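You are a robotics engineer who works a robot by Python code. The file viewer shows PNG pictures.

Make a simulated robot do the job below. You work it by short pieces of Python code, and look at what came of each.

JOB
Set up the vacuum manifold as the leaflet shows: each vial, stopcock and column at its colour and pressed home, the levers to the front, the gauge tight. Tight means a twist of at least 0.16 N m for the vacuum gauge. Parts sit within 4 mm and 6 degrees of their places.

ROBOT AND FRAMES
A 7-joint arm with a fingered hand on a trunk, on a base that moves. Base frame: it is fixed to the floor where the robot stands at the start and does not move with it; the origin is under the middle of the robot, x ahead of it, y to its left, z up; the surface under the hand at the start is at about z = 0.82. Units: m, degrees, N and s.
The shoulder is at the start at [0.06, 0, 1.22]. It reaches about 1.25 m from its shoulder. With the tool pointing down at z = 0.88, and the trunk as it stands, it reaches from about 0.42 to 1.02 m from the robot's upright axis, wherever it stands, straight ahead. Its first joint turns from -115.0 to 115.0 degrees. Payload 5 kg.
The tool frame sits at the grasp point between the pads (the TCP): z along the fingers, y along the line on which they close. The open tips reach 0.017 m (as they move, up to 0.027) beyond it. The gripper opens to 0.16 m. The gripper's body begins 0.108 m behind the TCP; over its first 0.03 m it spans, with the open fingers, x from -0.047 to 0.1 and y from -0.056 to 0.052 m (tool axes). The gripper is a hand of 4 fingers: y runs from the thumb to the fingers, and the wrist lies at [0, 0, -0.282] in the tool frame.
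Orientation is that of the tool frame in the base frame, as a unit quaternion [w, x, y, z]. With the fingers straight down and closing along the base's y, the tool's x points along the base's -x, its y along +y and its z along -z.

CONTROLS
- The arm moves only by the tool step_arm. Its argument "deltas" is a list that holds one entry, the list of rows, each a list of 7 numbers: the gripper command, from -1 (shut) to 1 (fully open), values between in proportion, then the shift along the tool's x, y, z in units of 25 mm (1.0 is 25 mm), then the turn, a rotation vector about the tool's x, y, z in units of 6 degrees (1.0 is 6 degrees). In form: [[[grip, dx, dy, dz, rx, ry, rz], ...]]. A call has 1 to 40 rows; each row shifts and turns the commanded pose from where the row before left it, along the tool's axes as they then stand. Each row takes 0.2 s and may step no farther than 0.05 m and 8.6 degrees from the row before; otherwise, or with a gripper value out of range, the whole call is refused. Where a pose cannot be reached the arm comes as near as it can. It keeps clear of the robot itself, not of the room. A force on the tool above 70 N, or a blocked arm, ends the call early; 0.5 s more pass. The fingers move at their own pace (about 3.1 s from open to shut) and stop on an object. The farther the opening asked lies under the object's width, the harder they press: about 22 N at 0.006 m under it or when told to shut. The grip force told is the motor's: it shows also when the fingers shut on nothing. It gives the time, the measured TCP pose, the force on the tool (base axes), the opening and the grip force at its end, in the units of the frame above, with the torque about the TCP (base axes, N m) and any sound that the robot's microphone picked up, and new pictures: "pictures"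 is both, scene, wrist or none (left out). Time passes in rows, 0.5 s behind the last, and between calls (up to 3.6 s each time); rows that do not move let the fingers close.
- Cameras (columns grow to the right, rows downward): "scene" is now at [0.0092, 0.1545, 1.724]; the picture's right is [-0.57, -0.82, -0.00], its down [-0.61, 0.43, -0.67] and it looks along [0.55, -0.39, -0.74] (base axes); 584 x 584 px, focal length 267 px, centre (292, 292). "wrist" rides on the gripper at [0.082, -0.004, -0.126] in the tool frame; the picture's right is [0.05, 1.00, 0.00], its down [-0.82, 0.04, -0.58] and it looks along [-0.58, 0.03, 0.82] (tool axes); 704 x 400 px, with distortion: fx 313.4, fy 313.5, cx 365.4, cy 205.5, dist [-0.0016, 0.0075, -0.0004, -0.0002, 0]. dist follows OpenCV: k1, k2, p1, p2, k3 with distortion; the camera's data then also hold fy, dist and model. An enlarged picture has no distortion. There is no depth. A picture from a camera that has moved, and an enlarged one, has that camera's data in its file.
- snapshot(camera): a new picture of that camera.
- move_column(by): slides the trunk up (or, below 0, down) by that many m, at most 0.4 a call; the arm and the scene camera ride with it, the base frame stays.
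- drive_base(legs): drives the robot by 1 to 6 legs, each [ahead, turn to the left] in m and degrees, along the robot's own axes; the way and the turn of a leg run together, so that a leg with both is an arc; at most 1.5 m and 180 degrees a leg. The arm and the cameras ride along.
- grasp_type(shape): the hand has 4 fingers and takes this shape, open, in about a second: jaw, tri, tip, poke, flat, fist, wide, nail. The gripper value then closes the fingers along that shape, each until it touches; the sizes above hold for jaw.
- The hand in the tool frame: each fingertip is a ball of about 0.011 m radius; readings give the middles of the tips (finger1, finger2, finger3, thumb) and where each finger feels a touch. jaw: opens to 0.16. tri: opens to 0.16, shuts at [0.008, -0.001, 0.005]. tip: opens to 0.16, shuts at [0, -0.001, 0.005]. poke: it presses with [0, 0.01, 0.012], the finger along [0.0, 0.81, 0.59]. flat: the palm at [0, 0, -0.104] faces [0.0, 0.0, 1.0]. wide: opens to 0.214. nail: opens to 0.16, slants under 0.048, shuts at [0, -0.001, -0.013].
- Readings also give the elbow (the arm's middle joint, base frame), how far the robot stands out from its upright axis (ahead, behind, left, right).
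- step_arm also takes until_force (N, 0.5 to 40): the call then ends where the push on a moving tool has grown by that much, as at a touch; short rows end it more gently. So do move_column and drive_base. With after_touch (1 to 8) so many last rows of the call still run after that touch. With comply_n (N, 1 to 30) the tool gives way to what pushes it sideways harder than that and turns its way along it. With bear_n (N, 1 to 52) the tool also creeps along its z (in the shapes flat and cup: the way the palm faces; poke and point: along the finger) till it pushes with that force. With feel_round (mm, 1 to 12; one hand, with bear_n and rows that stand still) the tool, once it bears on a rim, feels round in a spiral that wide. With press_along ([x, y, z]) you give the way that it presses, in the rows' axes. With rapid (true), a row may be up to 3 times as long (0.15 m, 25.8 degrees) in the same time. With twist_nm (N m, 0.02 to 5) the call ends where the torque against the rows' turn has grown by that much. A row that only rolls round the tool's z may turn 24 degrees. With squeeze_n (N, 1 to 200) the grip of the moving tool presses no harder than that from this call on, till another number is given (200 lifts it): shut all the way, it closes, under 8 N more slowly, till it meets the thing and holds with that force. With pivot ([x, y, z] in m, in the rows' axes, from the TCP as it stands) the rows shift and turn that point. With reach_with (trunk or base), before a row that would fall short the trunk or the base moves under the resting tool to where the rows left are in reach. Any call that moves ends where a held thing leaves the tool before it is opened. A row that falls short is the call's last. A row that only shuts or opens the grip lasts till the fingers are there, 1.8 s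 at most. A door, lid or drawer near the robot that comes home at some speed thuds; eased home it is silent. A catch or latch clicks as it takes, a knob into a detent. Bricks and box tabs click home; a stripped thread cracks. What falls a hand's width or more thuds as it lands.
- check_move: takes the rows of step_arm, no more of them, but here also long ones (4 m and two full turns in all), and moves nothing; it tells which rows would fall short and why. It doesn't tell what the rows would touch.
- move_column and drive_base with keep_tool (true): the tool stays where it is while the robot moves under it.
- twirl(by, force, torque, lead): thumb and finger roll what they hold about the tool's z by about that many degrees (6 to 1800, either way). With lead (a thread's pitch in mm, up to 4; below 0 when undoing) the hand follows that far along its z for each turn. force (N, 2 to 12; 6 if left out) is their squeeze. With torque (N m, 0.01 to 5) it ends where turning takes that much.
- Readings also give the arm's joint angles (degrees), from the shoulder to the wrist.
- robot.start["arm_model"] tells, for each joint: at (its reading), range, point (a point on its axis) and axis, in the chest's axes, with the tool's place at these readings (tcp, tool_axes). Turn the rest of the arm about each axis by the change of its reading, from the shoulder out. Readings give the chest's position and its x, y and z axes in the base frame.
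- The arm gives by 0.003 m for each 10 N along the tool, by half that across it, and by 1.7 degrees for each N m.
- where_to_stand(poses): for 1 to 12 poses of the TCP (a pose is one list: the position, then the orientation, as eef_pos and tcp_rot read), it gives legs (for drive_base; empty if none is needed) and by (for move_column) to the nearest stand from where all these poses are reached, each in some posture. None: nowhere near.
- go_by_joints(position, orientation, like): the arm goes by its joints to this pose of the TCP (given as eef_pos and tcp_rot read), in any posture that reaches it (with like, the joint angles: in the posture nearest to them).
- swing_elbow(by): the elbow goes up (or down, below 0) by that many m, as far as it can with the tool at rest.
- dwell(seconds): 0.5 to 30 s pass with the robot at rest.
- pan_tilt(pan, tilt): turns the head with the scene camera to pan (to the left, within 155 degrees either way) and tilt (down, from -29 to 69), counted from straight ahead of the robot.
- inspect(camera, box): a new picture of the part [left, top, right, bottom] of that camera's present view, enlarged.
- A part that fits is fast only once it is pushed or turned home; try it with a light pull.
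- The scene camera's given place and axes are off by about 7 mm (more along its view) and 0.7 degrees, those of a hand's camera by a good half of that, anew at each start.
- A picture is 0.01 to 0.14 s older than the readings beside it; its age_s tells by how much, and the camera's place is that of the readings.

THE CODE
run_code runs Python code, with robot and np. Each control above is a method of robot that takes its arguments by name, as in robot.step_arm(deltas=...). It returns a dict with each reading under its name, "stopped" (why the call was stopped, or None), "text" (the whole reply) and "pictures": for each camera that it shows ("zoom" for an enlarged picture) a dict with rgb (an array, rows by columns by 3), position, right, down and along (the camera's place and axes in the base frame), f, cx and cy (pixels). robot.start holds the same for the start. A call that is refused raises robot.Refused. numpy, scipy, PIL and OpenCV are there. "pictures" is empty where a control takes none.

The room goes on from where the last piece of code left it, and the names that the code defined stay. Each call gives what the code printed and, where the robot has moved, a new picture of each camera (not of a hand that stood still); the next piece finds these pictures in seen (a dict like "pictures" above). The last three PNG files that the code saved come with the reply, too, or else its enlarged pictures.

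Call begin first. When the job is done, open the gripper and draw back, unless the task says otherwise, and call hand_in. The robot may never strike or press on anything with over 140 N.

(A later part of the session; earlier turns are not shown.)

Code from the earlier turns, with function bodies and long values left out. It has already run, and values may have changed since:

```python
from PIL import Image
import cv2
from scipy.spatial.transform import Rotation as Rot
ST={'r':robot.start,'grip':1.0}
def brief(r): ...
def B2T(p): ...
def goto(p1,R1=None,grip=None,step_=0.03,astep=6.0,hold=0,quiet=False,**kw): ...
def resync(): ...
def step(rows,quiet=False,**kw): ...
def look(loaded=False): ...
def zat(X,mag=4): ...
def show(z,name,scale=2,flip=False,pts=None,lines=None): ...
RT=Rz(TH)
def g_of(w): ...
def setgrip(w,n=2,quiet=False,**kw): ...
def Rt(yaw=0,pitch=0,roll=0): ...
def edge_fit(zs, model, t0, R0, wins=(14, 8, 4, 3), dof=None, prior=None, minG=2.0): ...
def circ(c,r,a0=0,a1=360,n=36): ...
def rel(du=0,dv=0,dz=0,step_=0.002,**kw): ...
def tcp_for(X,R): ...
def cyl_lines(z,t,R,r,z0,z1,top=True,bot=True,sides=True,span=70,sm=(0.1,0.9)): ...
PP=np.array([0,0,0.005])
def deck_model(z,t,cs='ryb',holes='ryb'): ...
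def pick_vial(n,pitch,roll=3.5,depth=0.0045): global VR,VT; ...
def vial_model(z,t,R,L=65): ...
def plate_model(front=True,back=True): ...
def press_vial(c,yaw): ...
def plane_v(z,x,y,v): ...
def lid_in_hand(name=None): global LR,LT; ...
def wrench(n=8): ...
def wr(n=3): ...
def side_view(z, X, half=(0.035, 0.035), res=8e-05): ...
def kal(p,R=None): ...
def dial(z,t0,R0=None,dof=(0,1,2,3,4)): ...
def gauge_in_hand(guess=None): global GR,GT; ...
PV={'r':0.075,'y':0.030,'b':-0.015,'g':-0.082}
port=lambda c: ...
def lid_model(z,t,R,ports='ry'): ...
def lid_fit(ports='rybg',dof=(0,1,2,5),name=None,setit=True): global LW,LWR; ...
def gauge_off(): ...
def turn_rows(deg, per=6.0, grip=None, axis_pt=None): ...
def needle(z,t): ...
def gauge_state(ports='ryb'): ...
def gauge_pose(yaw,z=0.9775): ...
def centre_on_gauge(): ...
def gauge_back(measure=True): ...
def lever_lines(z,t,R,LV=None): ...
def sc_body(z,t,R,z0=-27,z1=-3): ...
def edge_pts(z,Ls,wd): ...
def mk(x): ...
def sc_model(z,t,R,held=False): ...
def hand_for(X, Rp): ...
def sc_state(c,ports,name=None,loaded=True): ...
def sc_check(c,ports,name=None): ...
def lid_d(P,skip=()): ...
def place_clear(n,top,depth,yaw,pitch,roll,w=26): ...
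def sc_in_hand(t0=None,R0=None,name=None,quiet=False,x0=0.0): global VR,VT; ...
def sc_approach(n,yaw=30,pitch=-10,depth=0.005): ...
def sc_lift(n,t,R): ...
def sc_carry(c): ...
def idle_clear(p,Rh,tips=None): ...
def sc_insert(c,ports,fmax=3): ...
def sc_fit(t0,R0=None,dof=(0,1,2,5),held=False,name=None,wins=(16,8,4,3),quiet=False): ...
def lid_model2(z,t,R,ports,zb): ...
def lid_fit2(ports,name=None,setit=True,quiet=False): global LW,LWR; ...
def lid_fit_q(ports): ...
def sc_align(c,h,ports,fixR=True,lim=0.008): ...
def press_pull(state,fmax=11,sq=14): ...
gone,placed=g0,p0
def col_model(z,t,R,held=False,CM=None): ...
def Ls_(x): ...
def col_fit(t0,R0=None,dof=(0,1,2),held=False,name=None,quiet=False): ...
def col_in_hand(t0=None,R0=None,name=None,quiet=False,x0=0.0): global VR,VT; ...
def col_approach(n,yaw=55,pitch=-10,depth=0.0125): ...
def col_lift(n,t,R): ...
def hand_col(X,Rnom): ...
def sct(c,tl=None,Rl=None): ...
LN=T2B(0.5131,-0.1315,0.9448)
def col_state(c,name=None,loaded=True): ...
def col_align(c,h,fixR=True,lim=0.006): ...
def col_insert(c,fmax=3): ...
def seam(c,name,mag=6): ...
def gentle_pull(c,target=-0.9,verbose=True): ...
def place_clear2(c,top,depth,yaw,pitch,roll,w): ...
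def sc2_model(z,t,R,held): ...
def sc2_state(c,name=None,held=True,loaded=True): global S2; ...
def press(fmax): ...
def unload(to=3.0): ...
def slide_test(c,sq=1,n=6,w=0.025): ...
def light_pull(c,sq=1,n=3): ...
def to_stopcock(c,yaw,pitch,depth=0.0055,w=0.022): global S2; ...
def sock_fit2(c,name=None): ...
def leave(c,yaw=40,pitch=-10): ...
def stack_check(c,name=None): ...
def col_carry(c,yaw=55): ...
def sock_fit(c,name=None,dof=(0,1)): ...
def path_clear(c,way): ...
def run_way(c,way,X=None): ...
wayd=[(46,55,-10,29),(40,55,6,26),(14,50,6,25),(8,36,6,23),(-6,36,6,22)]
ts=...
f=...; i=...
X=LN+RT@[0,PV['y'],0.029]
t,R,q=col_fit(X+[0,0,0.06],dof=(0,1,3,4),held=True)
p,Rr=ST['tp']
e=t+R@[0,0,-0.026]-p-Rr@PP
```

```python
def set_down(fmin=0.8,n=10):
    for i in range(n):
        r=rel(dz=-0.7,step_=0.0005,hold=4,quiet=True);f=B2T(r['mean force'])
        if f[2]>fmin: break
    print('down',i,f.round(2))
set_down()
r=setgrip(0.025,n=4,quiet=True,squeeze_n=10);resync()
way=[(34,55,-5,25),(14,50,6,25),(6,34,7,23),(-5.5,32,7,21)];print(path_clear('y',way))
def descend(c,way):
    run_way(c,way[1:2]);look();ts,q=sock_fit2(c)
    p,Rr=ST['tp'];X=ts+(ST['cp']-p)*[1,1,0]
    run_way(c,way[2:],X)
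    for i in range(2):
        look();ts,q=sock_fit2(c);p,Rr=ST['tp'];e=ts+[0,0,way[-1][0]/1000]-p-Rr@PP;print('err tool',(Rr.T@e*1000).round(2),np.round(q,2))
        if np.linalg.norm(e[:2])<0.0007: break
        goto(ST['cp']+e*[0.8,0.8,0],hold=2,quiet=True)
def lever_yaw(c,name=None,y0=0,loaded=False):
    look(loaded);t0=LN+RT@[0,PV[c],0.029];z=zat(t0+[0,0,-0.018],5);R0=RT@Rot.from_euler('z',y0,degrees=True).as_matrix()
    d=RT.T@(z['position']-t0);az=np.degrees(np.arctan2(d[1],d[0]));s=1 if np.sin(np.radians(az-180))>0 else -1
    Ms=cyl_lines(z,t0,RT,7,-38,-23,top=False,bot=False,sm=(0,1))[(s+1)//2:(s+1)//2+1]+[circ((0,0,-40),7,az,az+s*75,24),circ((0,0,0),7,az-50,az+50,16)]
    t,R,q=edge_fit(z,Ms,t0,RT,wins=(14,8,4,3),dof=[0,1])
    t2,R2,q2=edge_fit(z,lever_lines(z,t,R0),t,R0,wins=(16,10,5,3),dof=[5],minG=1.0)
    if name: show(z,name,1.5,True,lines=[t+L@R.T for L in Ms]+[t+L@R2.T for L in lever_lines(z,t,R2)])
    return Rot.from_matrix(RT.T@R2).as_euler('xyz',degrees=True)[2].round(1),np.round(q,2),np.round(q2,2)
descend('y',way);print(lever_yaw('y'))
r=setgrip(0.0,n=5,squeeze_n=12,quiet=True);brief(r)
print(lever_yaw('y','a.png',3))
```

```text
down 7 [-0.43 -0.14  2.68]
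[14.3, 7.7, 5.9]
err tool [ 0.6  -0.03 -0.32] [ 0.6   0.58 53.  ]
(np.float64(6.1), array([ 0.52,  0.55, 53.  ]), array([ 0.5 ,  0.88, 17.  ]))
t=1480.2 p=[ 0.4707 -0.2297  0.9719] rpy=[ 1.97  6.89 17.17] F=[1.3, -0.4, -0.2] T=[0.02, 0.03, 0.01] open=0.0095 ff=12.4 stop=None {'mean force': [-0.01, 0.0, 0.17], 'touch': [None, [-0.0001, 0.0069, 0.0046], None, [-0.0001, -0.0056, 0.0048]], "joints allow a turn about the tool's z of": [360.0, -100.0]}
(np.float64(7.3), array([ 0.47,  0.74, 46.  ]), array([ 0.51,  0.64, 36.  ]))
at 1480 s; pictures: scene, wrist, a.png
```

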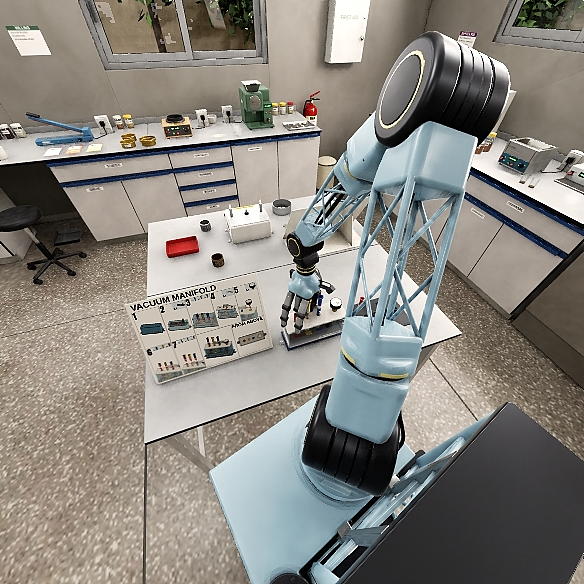

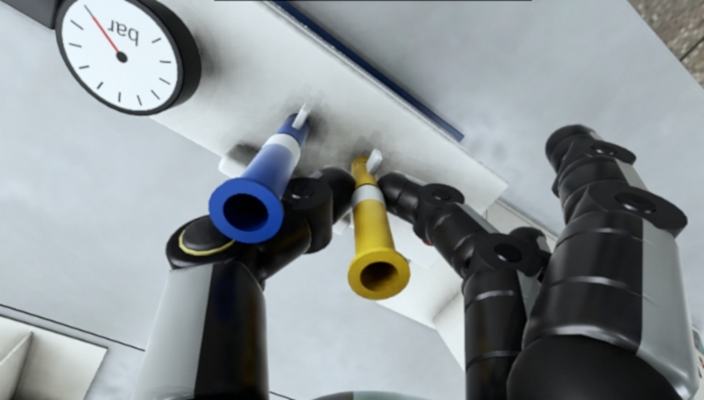

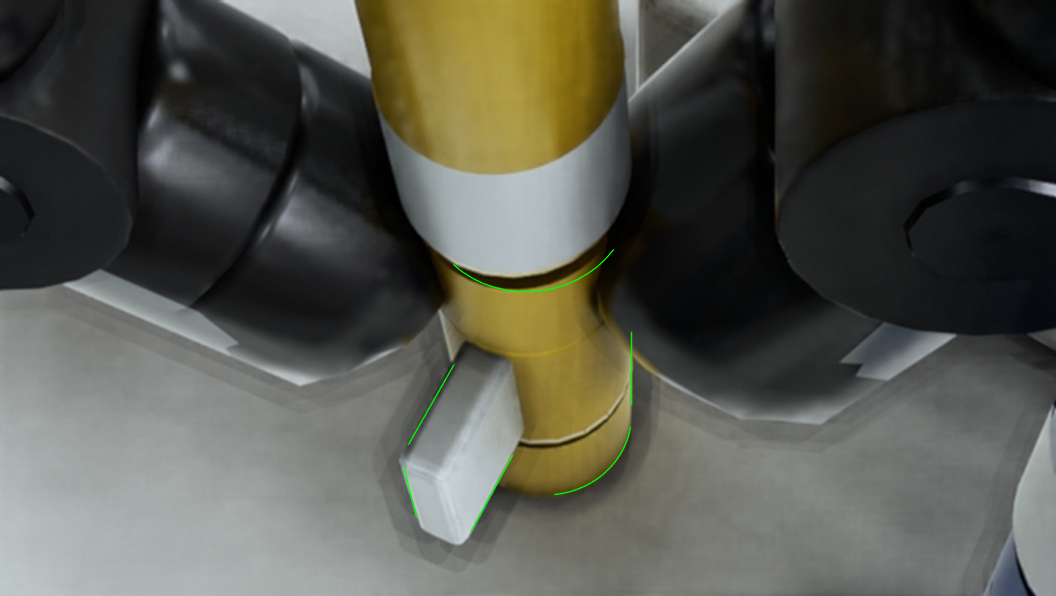

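```python
S2=7;print(sc2_state('y',None,True,False))
print([(y,[place_clear2('y',29,7.5,y,pi,2,11) for pi in (7,9)]) for y in (27.5,26,25)])
r=step(turn_rows(4.5,per=1,axis_pt=PP)+[[ST['grip'],0,0,0,0,0,0]]*3,quiet=True);print(B2T(r['mean force']).round(2))
S2=2.5;print(sc2_state('y','b.png',True,False));print(lever_yaw('y','a.png',3))
look();print(col_fit(LN+RT@[0,PV['y'],0.089],dof=(0,1,3,4),held=False)[2])
```

```text
(array([-0.82, -0.52,  2.  ]), array([-1.2, -0.9,  7.8]), 0.93)
[(27.5, [(4.1, [0.0, -37.0, -25.0]), (3.7, [0.0, 32.0, -9.0])]), (26, [(3.1, [0.0, -39.0, -27.0]), (3.0, [0.0, 32.0, -9.0])]), (25, [(2.5, [0.0, -39.0, -27.0]), (2.6, [0.0, 32.0, -9.0])])]
[ 0.13  0.27 -0.03]
(array([-1.01, -0.27,  2.  ]), array([-1.1, -1. ,  3.5]), 0.89)
(np.float64(3.1), array([ 0.25,  0.82, 44.  ]), array([ 0.44,  0.69, 32.  ]))
col [ 512.  -100.  1033.8] [-1.15 -0.72  0.01] [  0.26   0.77 149.  ]
(0.26086584467713986, 0.7718120805369127, 149)
at 1482 s; pictures: scene, wrist, b.png, a.png
```

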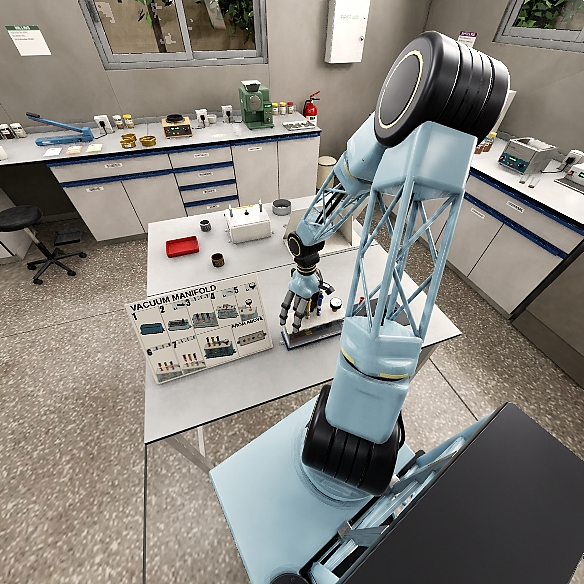

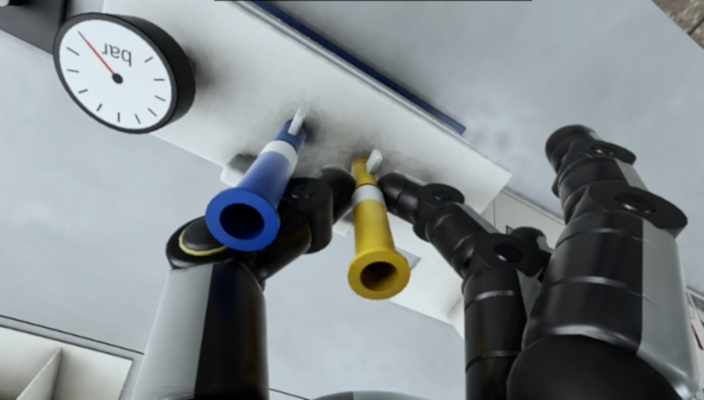

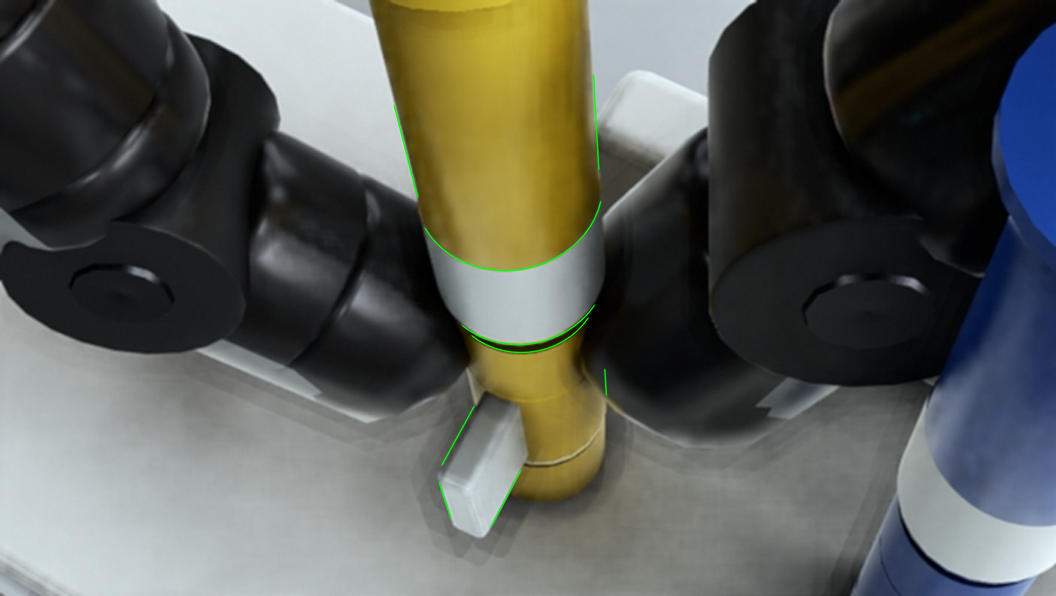

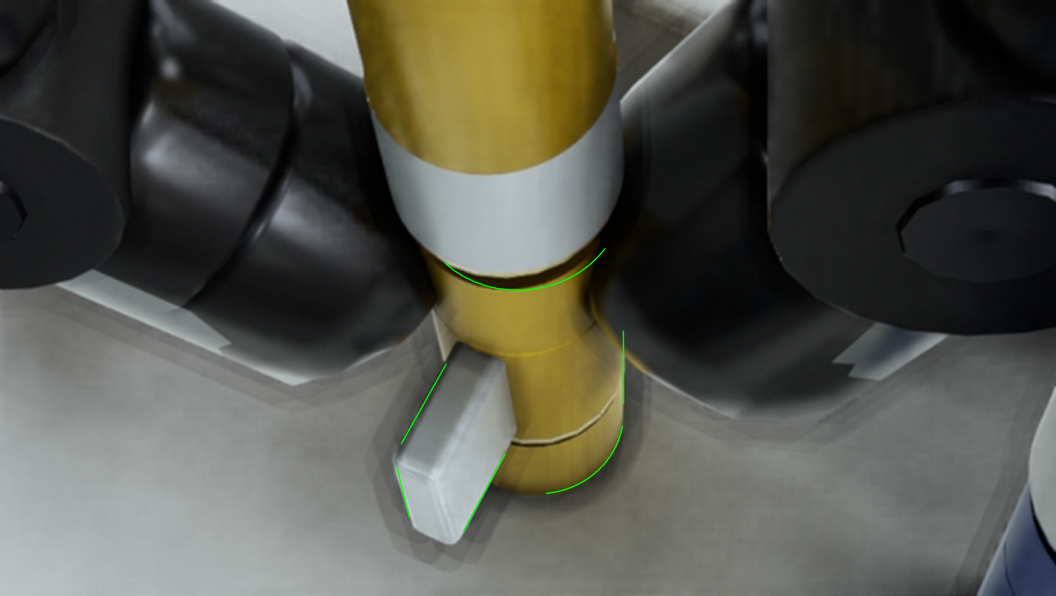

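```python
r=step(turn_rows(1.6,per=0.8,axis_pt=PP)+[[ST['grip'],0,0,0,0,0,0]]*3,quiet=True);print(B2T(r['mean force']).round(2),lever_yaw('y',None,2))
press(11);print(lever_yaw('y',None,2,True),wrench(2)[0].round(2))
unload(3.6)
r=setgrip(0.019,n=4,quiet=True);resync();brief(r)
print(lever_yaw('y','b.png',1))
rel(dz=1.0,hold=2,quiet=True)
light_pull('y',sq=1,n=3)
```

```text
[-0.29  0.32 -0.19] (np.float64(2.1), array([ 0.33,  0.71, 48.  ]), array([ 0.39,  0.76, 29.  ]))
press [[0.0, -0.2, -0.1], [-0.3, -0.0, 0.8], [0.4, 0.2, 2.9], [0.3, 0.2, 3.2], [1.4, -0.6, 5.4], [-0.0, 0.3, 5.9], [0.1, 0.8, 5.9], [-0.1, 0.5, 9.1], [-0.4, 0.3, 8.8], [1.2, -0.6, 11.2]] None
(np.float64(1.6), array([ 0.28,  0.87, 46.  ]), array([ 0.25,  0.93, 30.  ])) [ 1.15 -0.38 10.93]
unloaded to [ 0.54 -0.28  1.44]
t=1503.0 p=[ 0.4709 -0.2306  0.9719] rpy=[ 2.18  7.05 11.06] F=[-0.3, -0.3, 0.6] T=[0.0, 0.02, -0.04] open=0.0202 ff=0.0 stop=None {'mean force': [-0.17, -0.18, 0.08], "joints allow a turn about the tool's z of": [360.0, -100.0]}
(np.float64(1.6), array([ 0.27,  0.79, 52.  ]), array([ 0.88,  0.68, 34.  ]))
open 0.0127 ff 0.6 [ 0.13  0.07 -0.09] [None, [0.0002, 0.0069, 0.0077], None, [-0.0002, -0.0056, 0.0044]]
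[[-0.4, 0.2, -0.1], [-0.2, 0.5, -0.3], [-0.2, 0.3, -0.0]] [-0.08  0.38  0.05]
at 1515 s; pictures: scene, wrist, b.png, a.png
```

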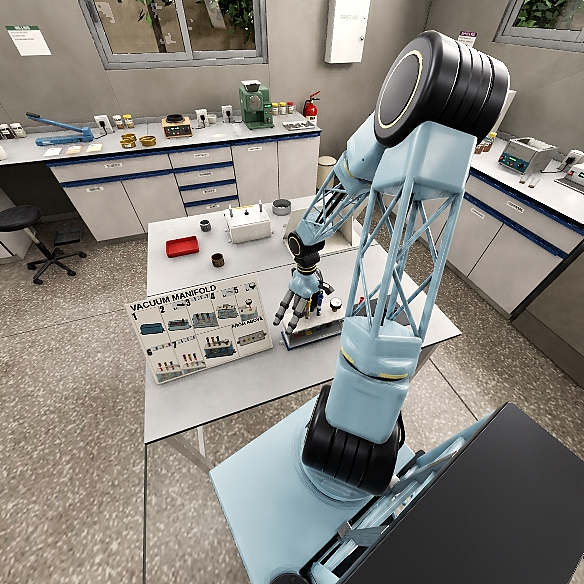

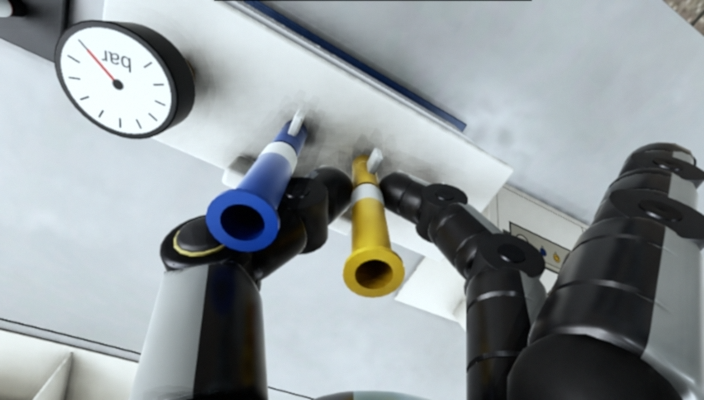

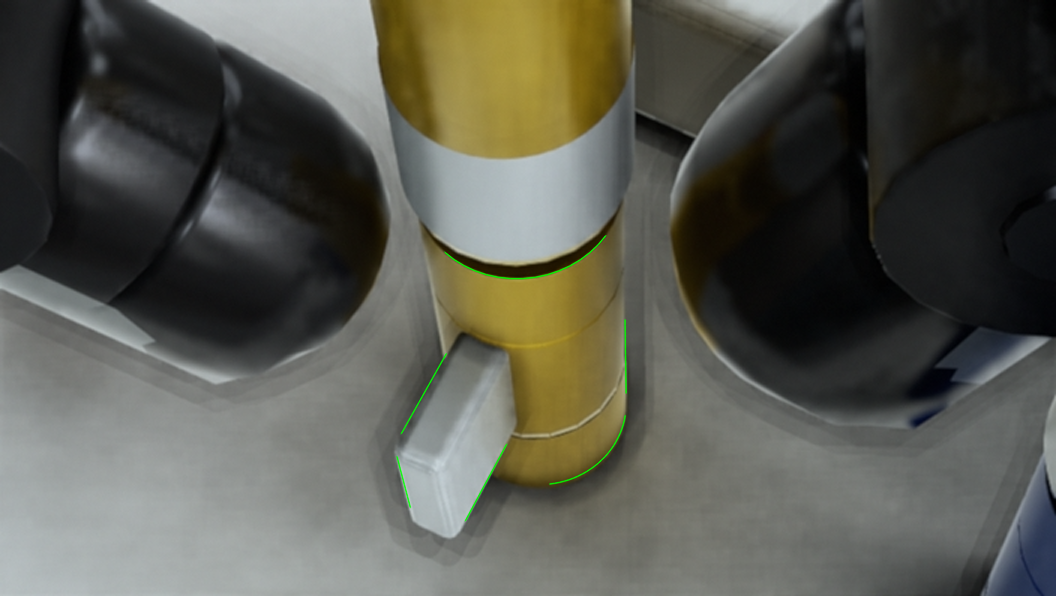

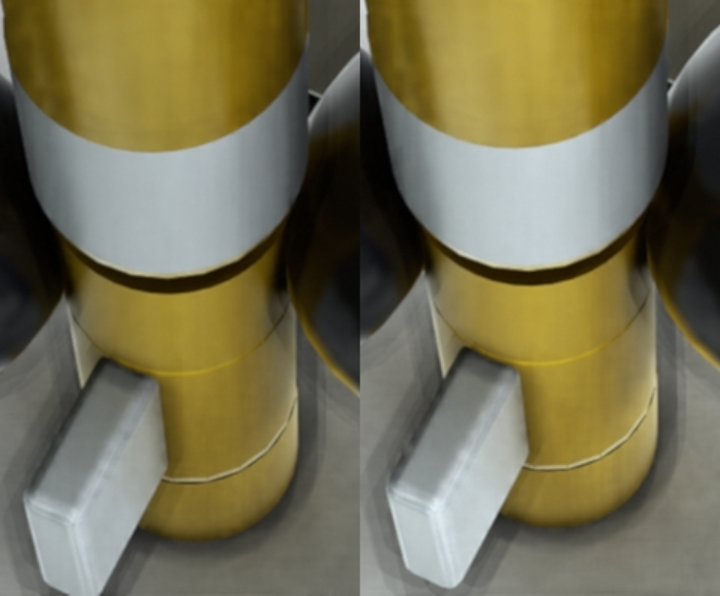

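```python
r=setgrip(0.019,n=3,quiet=True,squeeze_n=10)
X=LN+RT@[0,PV['y'],0.029];Rq=Rt(29,7,2)
r=goto(ST['cp']+[0,0,-0.0065],Rq,step_=0.001,astep=1,hold=2,quiet=True,until_force=2.2);print(r['stopped'])
r=rel(dz=1.2,hold=3,quiet=True)
look();ts,q=sock_fit2('y');p,Rr=ST['tp'];e=ts-p-Rr@PP;print('top in tool',(Rr.T@e*1000).round(2))
if np.linalg.norm(e[:2])>0.0008: goto(ST['cp']+e*[0.7,0.7,0],hold=2,quiet=True)
def light_pull2(c,sq=2.5,n=5):
    r=setgrip(0.0,n=6,squeeze_n=sq,quiet=True)
    for i in range(6):
        if r['finger_force']>0.6*sq and r['opening']<0.0165: break
        r=step([[-1,0,0,0,0,0,0]]*4,quiet=True)
    print('open',r['opening'],'ff',r['finger_force'],B2T(r['mean force']).round(2),r.get('touch'));look();ims=[seam(c,None)];log=[]
    for i in range(n):
        r=rel(dz=0.6,step_=0.0003,hold=12,quiet=True);f=B2T(r['mean force']);log.append(f.round(1).tolist())
        if f[2]<-0.65 or r['stopped']: break
    print(log,wrench(6)[0].round(2));look();ims.append(seam(c,None))
    Image.fromarray(cv2.resize(np.hstack(ims),None,fx=1.5,fy=1.5)).save('a.png')
light_pull2('y')
```

```text
None
top in tool [ 1.15  0.92 -9.52]
open 0.0102 ff 2.8 [0.02 0.44 0.25] [None, [-0.001, 0.0067, 0.0064], None, [0.0002, -0.007, 0.0059]]
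[[-0.0, 0.5, 0.1], [-0.3, 0.6, -0.1], [-0.1, 0.4, -0.1], [-0.2, 0.0, -1.5]] [-0.18 -0.   -1.5 ]
at 1537 s; pictures: scene, wrist, a.png
```

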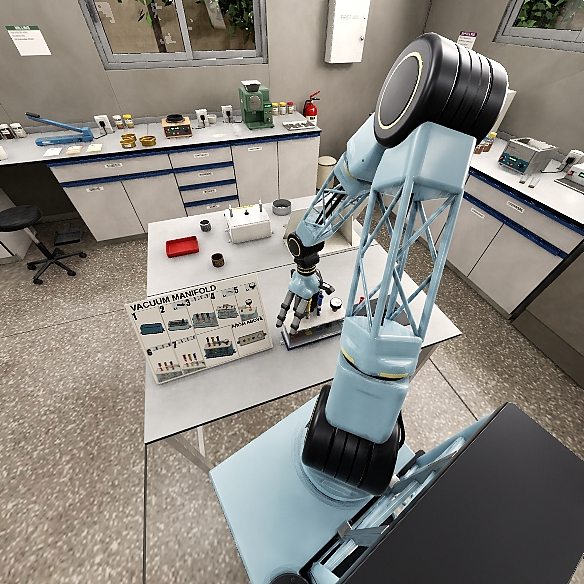

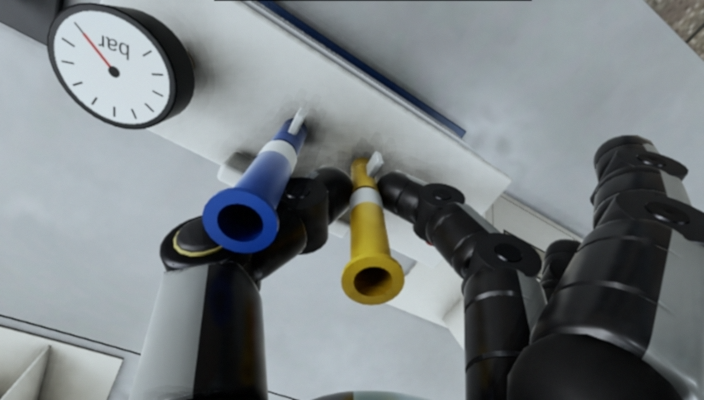

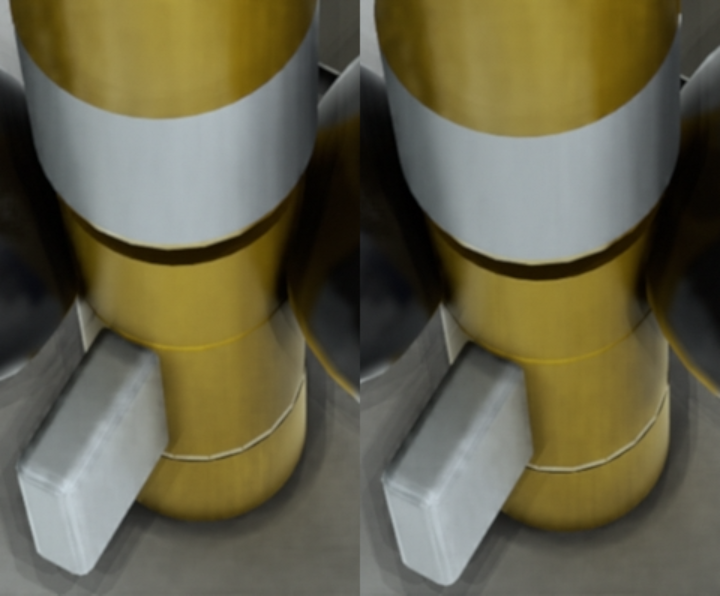

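```python
r=setgrip(0.019,n=3,quiet=True,squeeze_n=10);print(B2T(r['mean force']).round(2))
r=rel(dz=-2.5,step_=0.001,hold=3,quiet=True)
r=rel(dz=0.8,step_=0.001,hold=3,quiet=True)
light_pull2('y',n=6)
```

```text
[-0.03 -0.2   0.2 ]
open 0.0125 ff 2.6 [-0.1   0.5   0.11] [None, [-0.0006, 0.0073, 0.0067], None, [-0.0001, -0.0064, 0.0067]]
[[-0.3, 0.3, 0.2], [-0.3, 0.3, -0.1], [-0.2, 0.1, -0.4], [-0.3, 0.3, -0.2], [-0.1, 0.3, -0.3], [-0.1, 0.3, -1.6]] [-0.18  0.21 -1.4 ]
at 1564 s; pictures: scene, wrist, a.png
```

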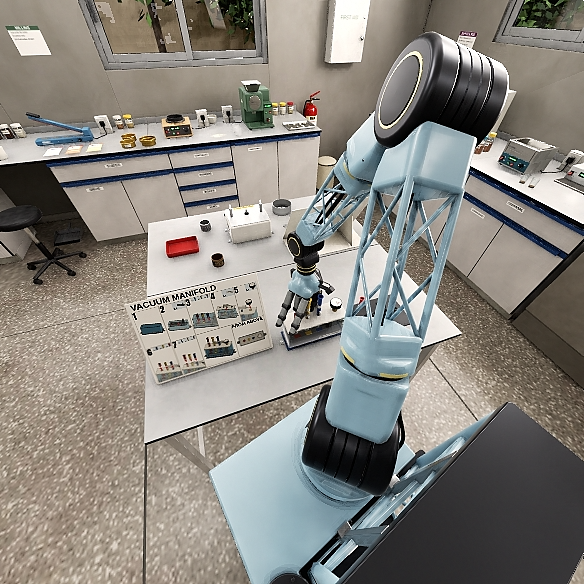

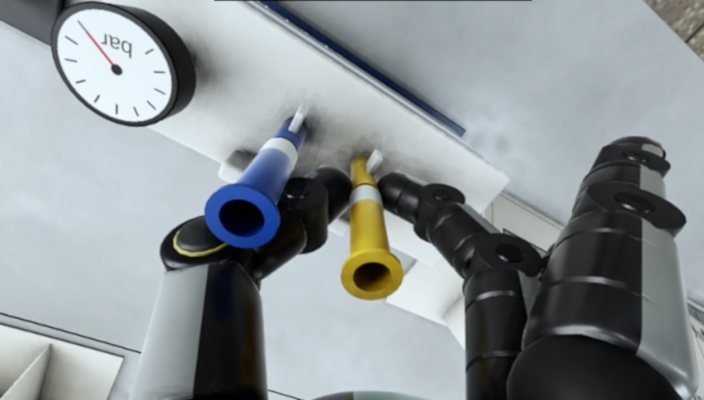

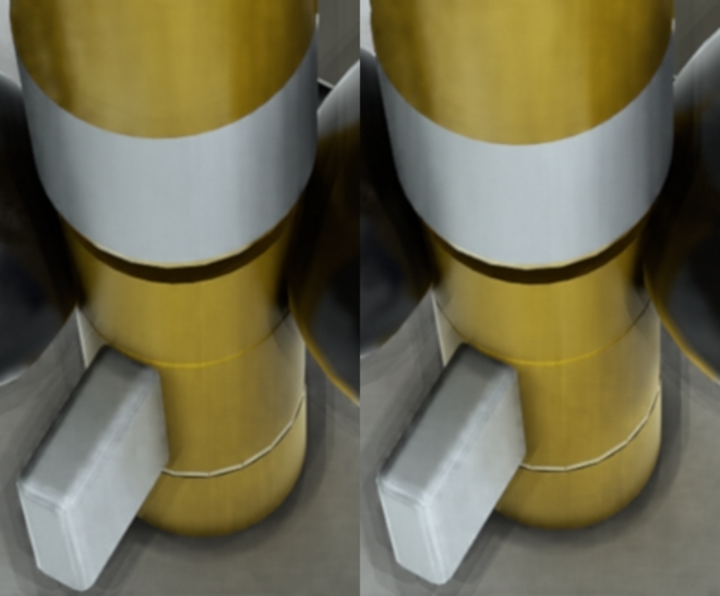

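```python
def ascend(c):
    r=setgrip(0.021,n=3,quiet=True,squeeze_n=10);resync()
    look();ts,q=sock_fit2(c);p,Rr=ST['tp'];X=ts+(ST['cp']-p)*[1,1,0]
    run_way(c,[(0,33,7,22),(8,36,7,24),(16,52,5,26),(36,55,0,33),(85,55,0,33)],X)
ascend('y');stack_check('y','a.png');stack_check('b')
```

```text
y stopcock [ 1.2 -0.6  0. ] [ 0.6   0.86 56.  ] lever 3.6 [ 0.76  0.58 31.  ] | column over it [ 0.  -0.2 59.7] tilt [ 0.11 -0.01] [  0.23   0.89 157.  ]
b stopcock [ 1.  -1.2  0. ] [ 0.48  0.61 62.  ] lever 1.3 [ 0.25  1.   40.  ] | column over it [ 0.3  0.  60. ] tilt [-0.04 -0.07] [  0.24   0.89 151.  ]
at 1577 s; pictures: scene, wrist, a.png
```

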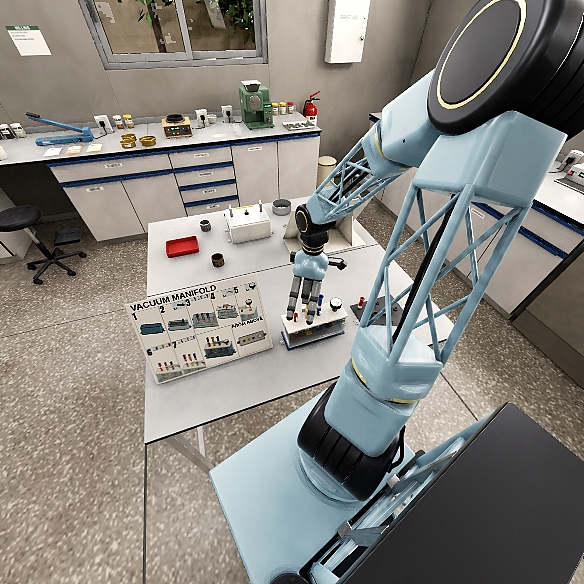

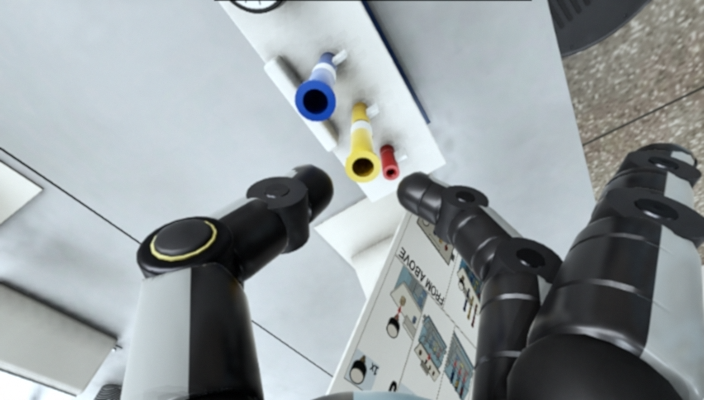

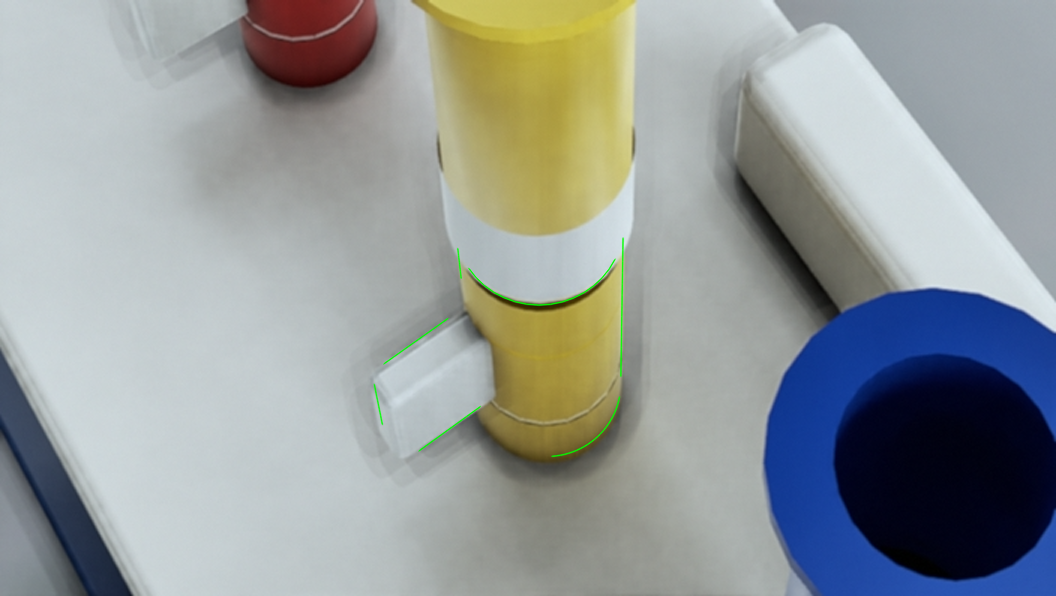

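```python
t,R=col_approach('cr');col_lift('cr',t,R)
assert ST['r']['finger_force']>5
r=setgrip(0.0,n=4,squeeze_n=16,quiet=True);look();col_in_hand()
t,R=col_carry('r')
col_align('r',0.008);col_align('r',0.003,False,0.003)
print(col_state('r','a.png',False))
```

```text
col [ 559.2 -366.1  894.9] [0. 0. 0.] [  0.22   0.96 160.  ]
col [ 558.7 -366.   894.6] [0. 0. 0.] [  0.02   0.97 158.  ]
err tool [ 0.23  0.67 -0.07]
col [ 558.9 -366.2  894.3] [0. 0. 0.] [  0.23   0.97 159.  ]
err tool [-0.21 -0.12 -0.23]
t=1588.0 p=[ 0.4455 -0.4983  0.8856] rpy=[ 2.01 -9.9  40.12] F=[0.3, 1.3, 0.6] T=[-0.01, -0.01, 0.0] open=0.0121 ff=10.2 stop=None {'mean force': [-0.13, -0.02, 0.03], 'touch': [None, [0.0007, 0.0071, 0.0065], None, [0.0006, -0.0065, 0.0039]], "joints allow a turn about the tool's z of": [360.0, -30.0]}
col [ 558.7 -366.2  895.3] [-0.39 -0.49 -0.  ] [  0.18   0.97 158.  ]
  in tool [-2.37  0.69 -8.6 ] x at pinch 0.02
t=1591.4 p=[ 0.4456 -0.498   0.9086] rpy=[ 2.01 -9.9  40.12] F=[0.2, 1.1, -0.2] T=[0.01, -0.02, -0.04] open=0.0121 ff=9.6 stop=None {'mean force': [0.23, 0.05, -0.28], 'touch': [None, [0.0, 0.0071, 0.0066], None, [0.0009, -0.0077, 0.0039]], "joints allow a turn about the tool's z of": [360.0, -30.0]}
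col [ 558.7 -366.   917.6] [-0.4  -0.47 -0.02] [  0.21   0.97 160.  ]
  in tool [-2.46  0.69 -8.49] x at pinch -0.08
col [ 558.6 -365.8  917.7] [-0.83 -1.05 -0.02] [  0.24   0.97 161.  ]
  in tool [-2.49  0.93 -8.63] x at pinch -0.08
t=1602.2 p=[ 0.4809 -0.1864  1.0494] rpy=[  3.02 -10.15  40.17] F=[-0.4, -0.1, -0.2] T=[0.0, 0.03, -0.02] open=0.0118 ff=16.0 stop=None {'mean force': [0.14, -0.12, -0.22], 'touch': [None, [-0.0006, 0.007, 0.005], None, [0.0017, -0.0077, 0.0046]], "joints allow a turn about the tool's z of": [360.0, -80.0]}
col [ 512.6  -55.8 1059.8] [-0.59 -0.49  0.19] [  0.27   0.94 154.  ]
  in tool [-2.61  1.07 -8.7 ] x at pinch -0.12
col [ 512.6  -55.8 1059.8] [-0.58 -0.49  0.19] [  0.26   0.95 154.  ]
  in tool [-2.62  1.07 -8.69] x at pinch -0.13
  tip-hole [-0.46  0.92 18.69] [ 0.56  0.78 91.  ]
col [ 514.4  -56.4 1049.1] [ 0.03 -0.1   0.05] [  0.26   0.91 151.  ]
  in tool [-2.6   1.07 -8.68] x at pinch -0.15
  tip-hole [1.19 0.62 7.97] [  0.82   0.59 101.  ]
(array([0.02, 0.04, 2.97]), array([-0.2, -0.1]), array([-2.57,  1.07, -8.72]), 0.8)
at 1605 s; pictures: scene, wrist, a.png, b.png
```

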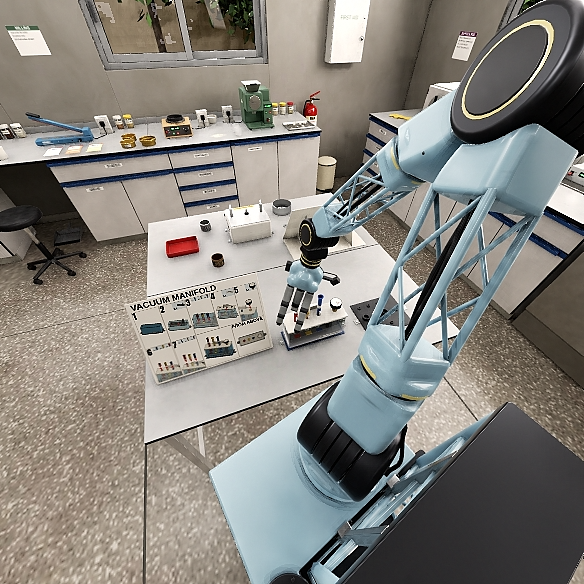

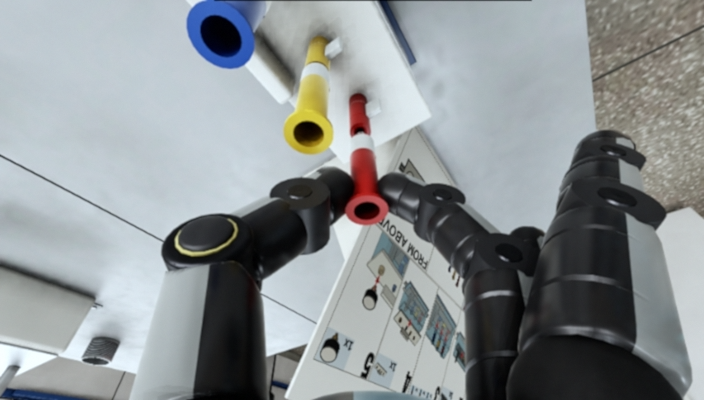

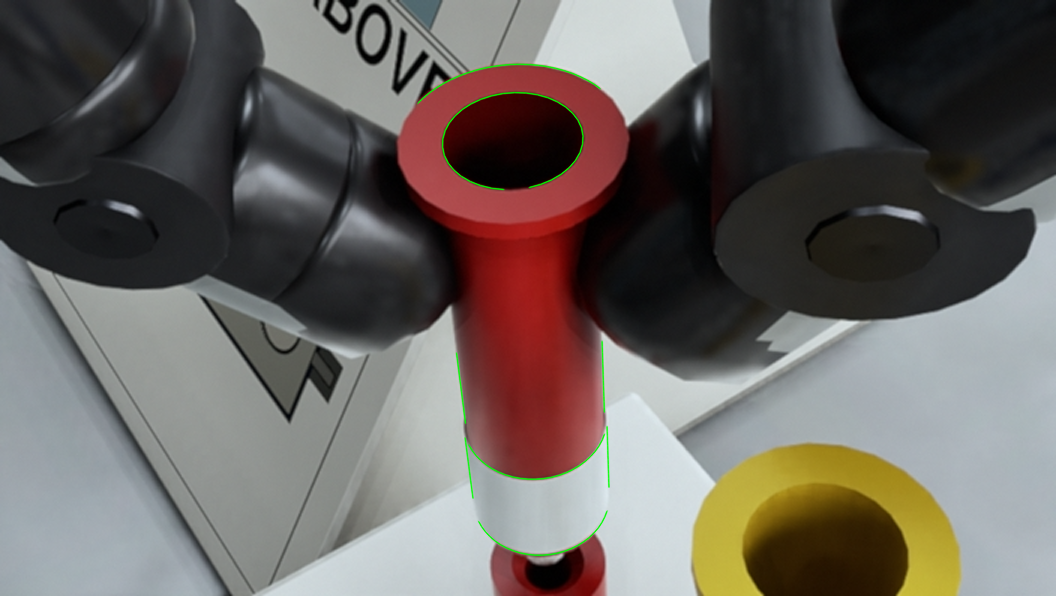

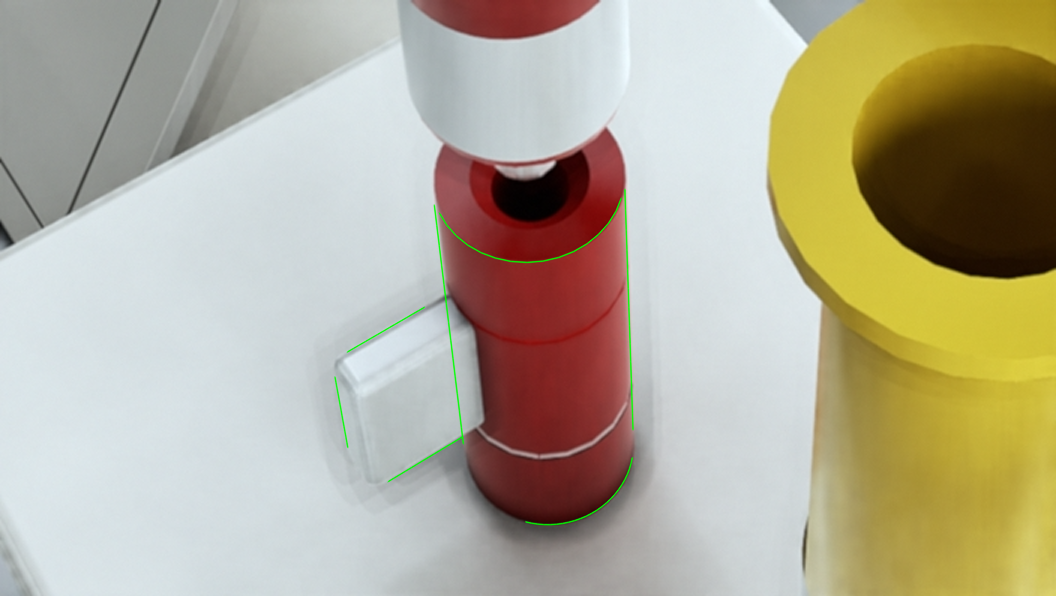

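```python
s=col_insert('r')
assert s[0][2]<-6 and np.hypot(*s[1])<2.5
press(13);print(col_state('r'),wrench(2)[0].round(2))
unload(3.0);look(True);ims=[seam('r',None)];log=[];free=0
for i in range(24):
    r=rel(dz=0.35,step_=0.00035,hold=6,quiet=True);f=B2T(r['mean force']);log.append(round(float(f[2]),1))
    if f[2]<0.4: free+=1
    if f[2]<-0.9 or free>8: break
print(log,wrench(4)[0].round(2));look(True);ims.append(seam('r',None))
Image.fromarray(cv2.resize(np.hstack(ims),None,fx=1.5,fy=1.5)).save('a.png');placed.add('cr')
```

```text
(array([0.02, 0.05, 2.96]), array([-0.2, -0.1]), array([-2.58,  1.07, -8.7 ]), 0.82)
0 [-0.07  0.08 -0.12] [ 0.03 -0.2   1.44] [-0.1 -0.1] [-2.57  1.07 -8.73] 0.69 None
1 [ 0.01  0.15 -0.6 ] [ 0.1  -0.14  0.05] [-0.2 -0. ] [-2.57  1.07 -8.72] 0.81 None
2 [0.3  0.17 0.02] [-0.64 -0.13 -1.28] [-0.  -0.2] [-2.57  0.77 -8.57] 0.74 None
3 [-0.02 -0.06 -0.16] [-0.06  0.2  -2.75] [-0.5 -0.5] [-2.46  0.8  -8.59] 0.84 None
4 [ 0.41 -0.    0.15] [ 0.14  0.71 -4.19] [-0.  -0.1] [-2.56  0.77 -8.57] 0.8 None
5 [-0.18  0.   -0.1 ] [ 0.04 -0.04 -5.46] [-0.3 -0.3] [-2.52  0.77 -8.56] 0.66 None
6 [ 0.1  -0.08 -0.03] [-0.02  0.23 -7.19] [-0.5 -0.5] [-2.47  0.79 -8.55] 0.67 None
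7 [0.17 0.06 2.14] [ 0.07  0.01 -7.46] [-0.4 -0.4] [-2.56  0.83 -8.66] 0.52 None
8 [-0.18 -0.08  5.99] [ 0.39  0.43 -7.95] [-0.   0.3] [-2.7   0.87 -9.  ] 0.73 None
press [[-0.1, -0.4, 5.9], [0.4, -0.2, 8.7], [0.1, -0.0, 8.5], [0.1, -0.3, 12.1], [-0.2, -0.1, 12.5], [-0.4, 0.1, 15.0]] None
(array([-0.01,  0.2 , -7.67]), array([-0.1, -0. ]), array([-2.75,  1.11, -9.86]), 0.62) [-0.08  0.13 14.53]
unloaded to [ 0.2  -0.01  2.86]
[1.0, 1.2, 1.4, 0.8, 0.6, -0.1, 0.1, -0.1, -0.2, -0.1, -0.1, 0.0, -0.3, -0.2] [ 0.1   0.12 -0.22]
at 1649 s; pictures: scene, wrist, a.png
```

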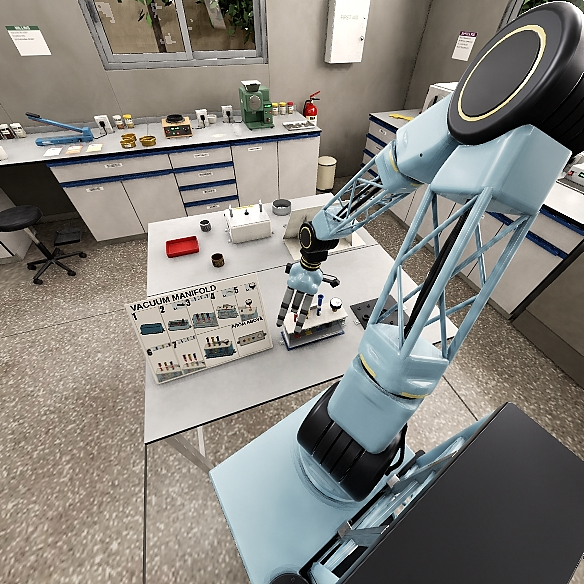

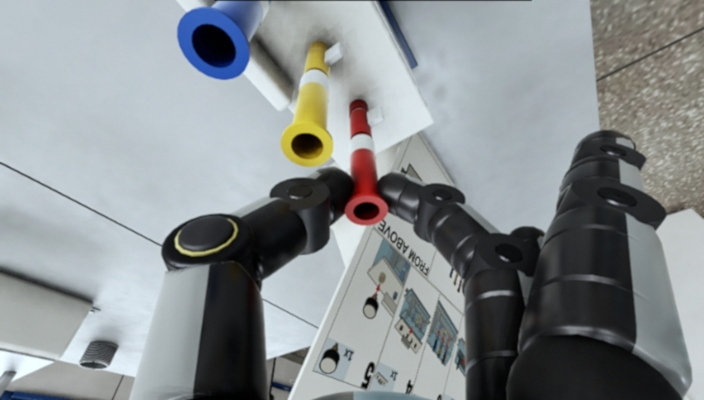

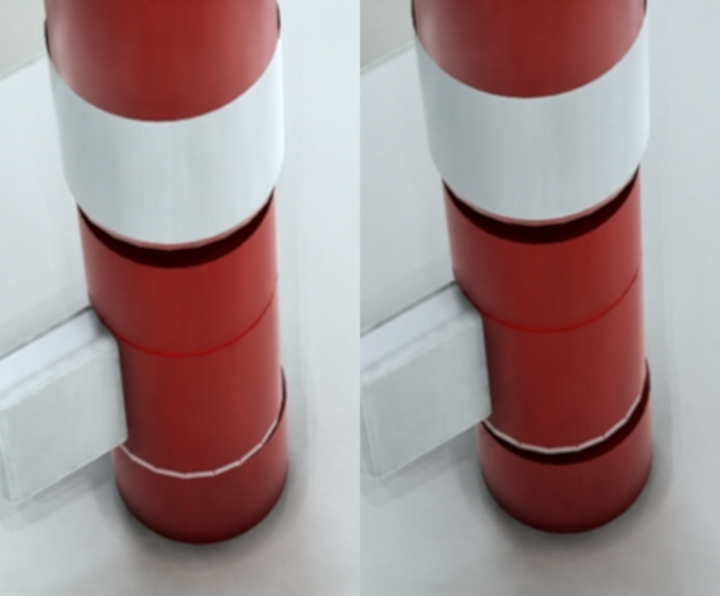

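```python
set_down()
r=setgrip(0.027,n=4,quiet=True,squeeze_n=10);resync()
for yaw in (24,27,30): print(yaw,[(pi,place_clear2('r',29,7.5,yaw,pi,2,11),place_clear2('r',29,5.5,yaw,pi,2,21)[0]) for pi in (10,15,20)])
way=[(46,55,-10,27),(40,55,10,26),(14,50,15,25),(6,32,16,23),(-5.5,28,16,21)];print(path_clear('r',way))
```

```text
down 6 [0.29 0.17 2.67]
24 [(10, (3.3, [0.0, -37.0, -25.0]), 2.6), (15, (5.7, [0.0, -35.0, -23.0]), 4.4), (20, (7.6, [0.0, -32.0, -18.0]), 5.7)]
27 [(10, (5.3, [0.0, -37.0, -25.0]), 4.5), (15, (7.5, [0.0, -34.0, -21.0]), 6.1), (20, (9.3, [0.0, -28.0, -13.0]), 7.2)]
30 [(10, (7.2, [0.0, -35.0, -23.0]), 6.4), (15, (9.2, [0.0, -32.0, -18.0]), 7.8), (20, (10.7, [0.0, -27.0, -11.0]), 8.7)]
[12.8, 16.0, 8.7, 6.9]
at 1661 s; pictures: scene, wrist
```

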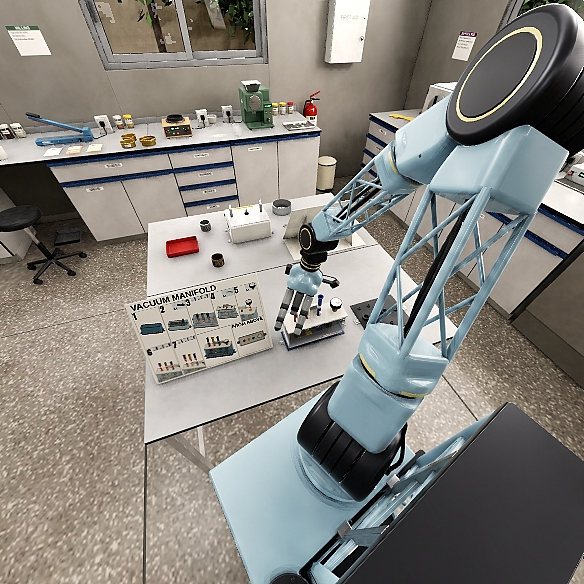

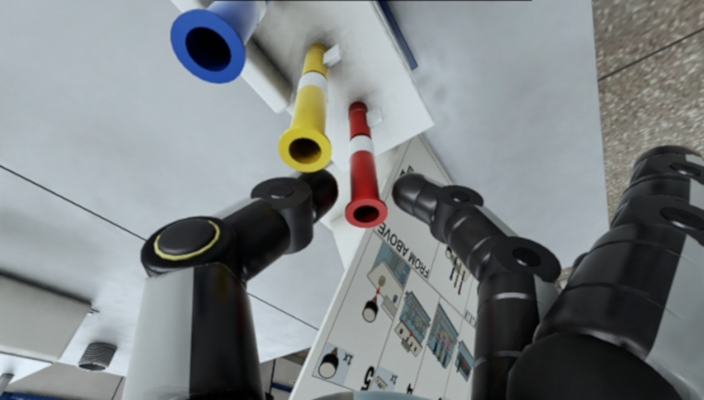

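```python
run_way('r',[(40,55,8,26)])
way=[(40,55,8,26),(14,50,10,25),(6,32,13,23),(-5.5,28,13,21)];print(path_clear('r',way))
descend('r',way);print(lever_yaw('r'))
r=setgrip(0.0,n=5,squeeze_n=12,quiet=True);brief(r)
print(lever_yaw('r','a.png',2));S2=2;print(sc2_state('r','b.png',True,False))
```

```text
[16.0, 8.1, 6.1]
err tool [ 0.08  0.15 -0.37] [ 0.7   0.59 59.  ]
(np.float64(0.0), array([ 0.65,  0.63, 52.  ]), array([ 0.92,  0.5 , 32.  ]))
t=1671.6 p=[ 0.4836 -0.1869  0.9723] rpy=[ 2.04 12.72 13.06] F=[-0.5, -0.2, 0.6] T=[-0.01, 0.01, -0.01] open=0.0098 ff=11.7 stop=None {'mean force': [-0.19, -0.2, -0.01], 'touch': [None, [0.0003, 0.0059, 0.0053], None, [0.0, -0.0056, 0.0038]], "joints allow a turn about the tool's z of": [360.0, -110.0]}
(np.float64(7.6), array([ 0.88,  0.62, 29.  ]), array([ 1.66,  0.25, 28.  ]))
(array([-0.01, -0.56,  2.  ]), array([-1.5, -0.9,  2.9]), 0.78)
at 1672 s; pictures: scene, wrist, a.png, b.png
```

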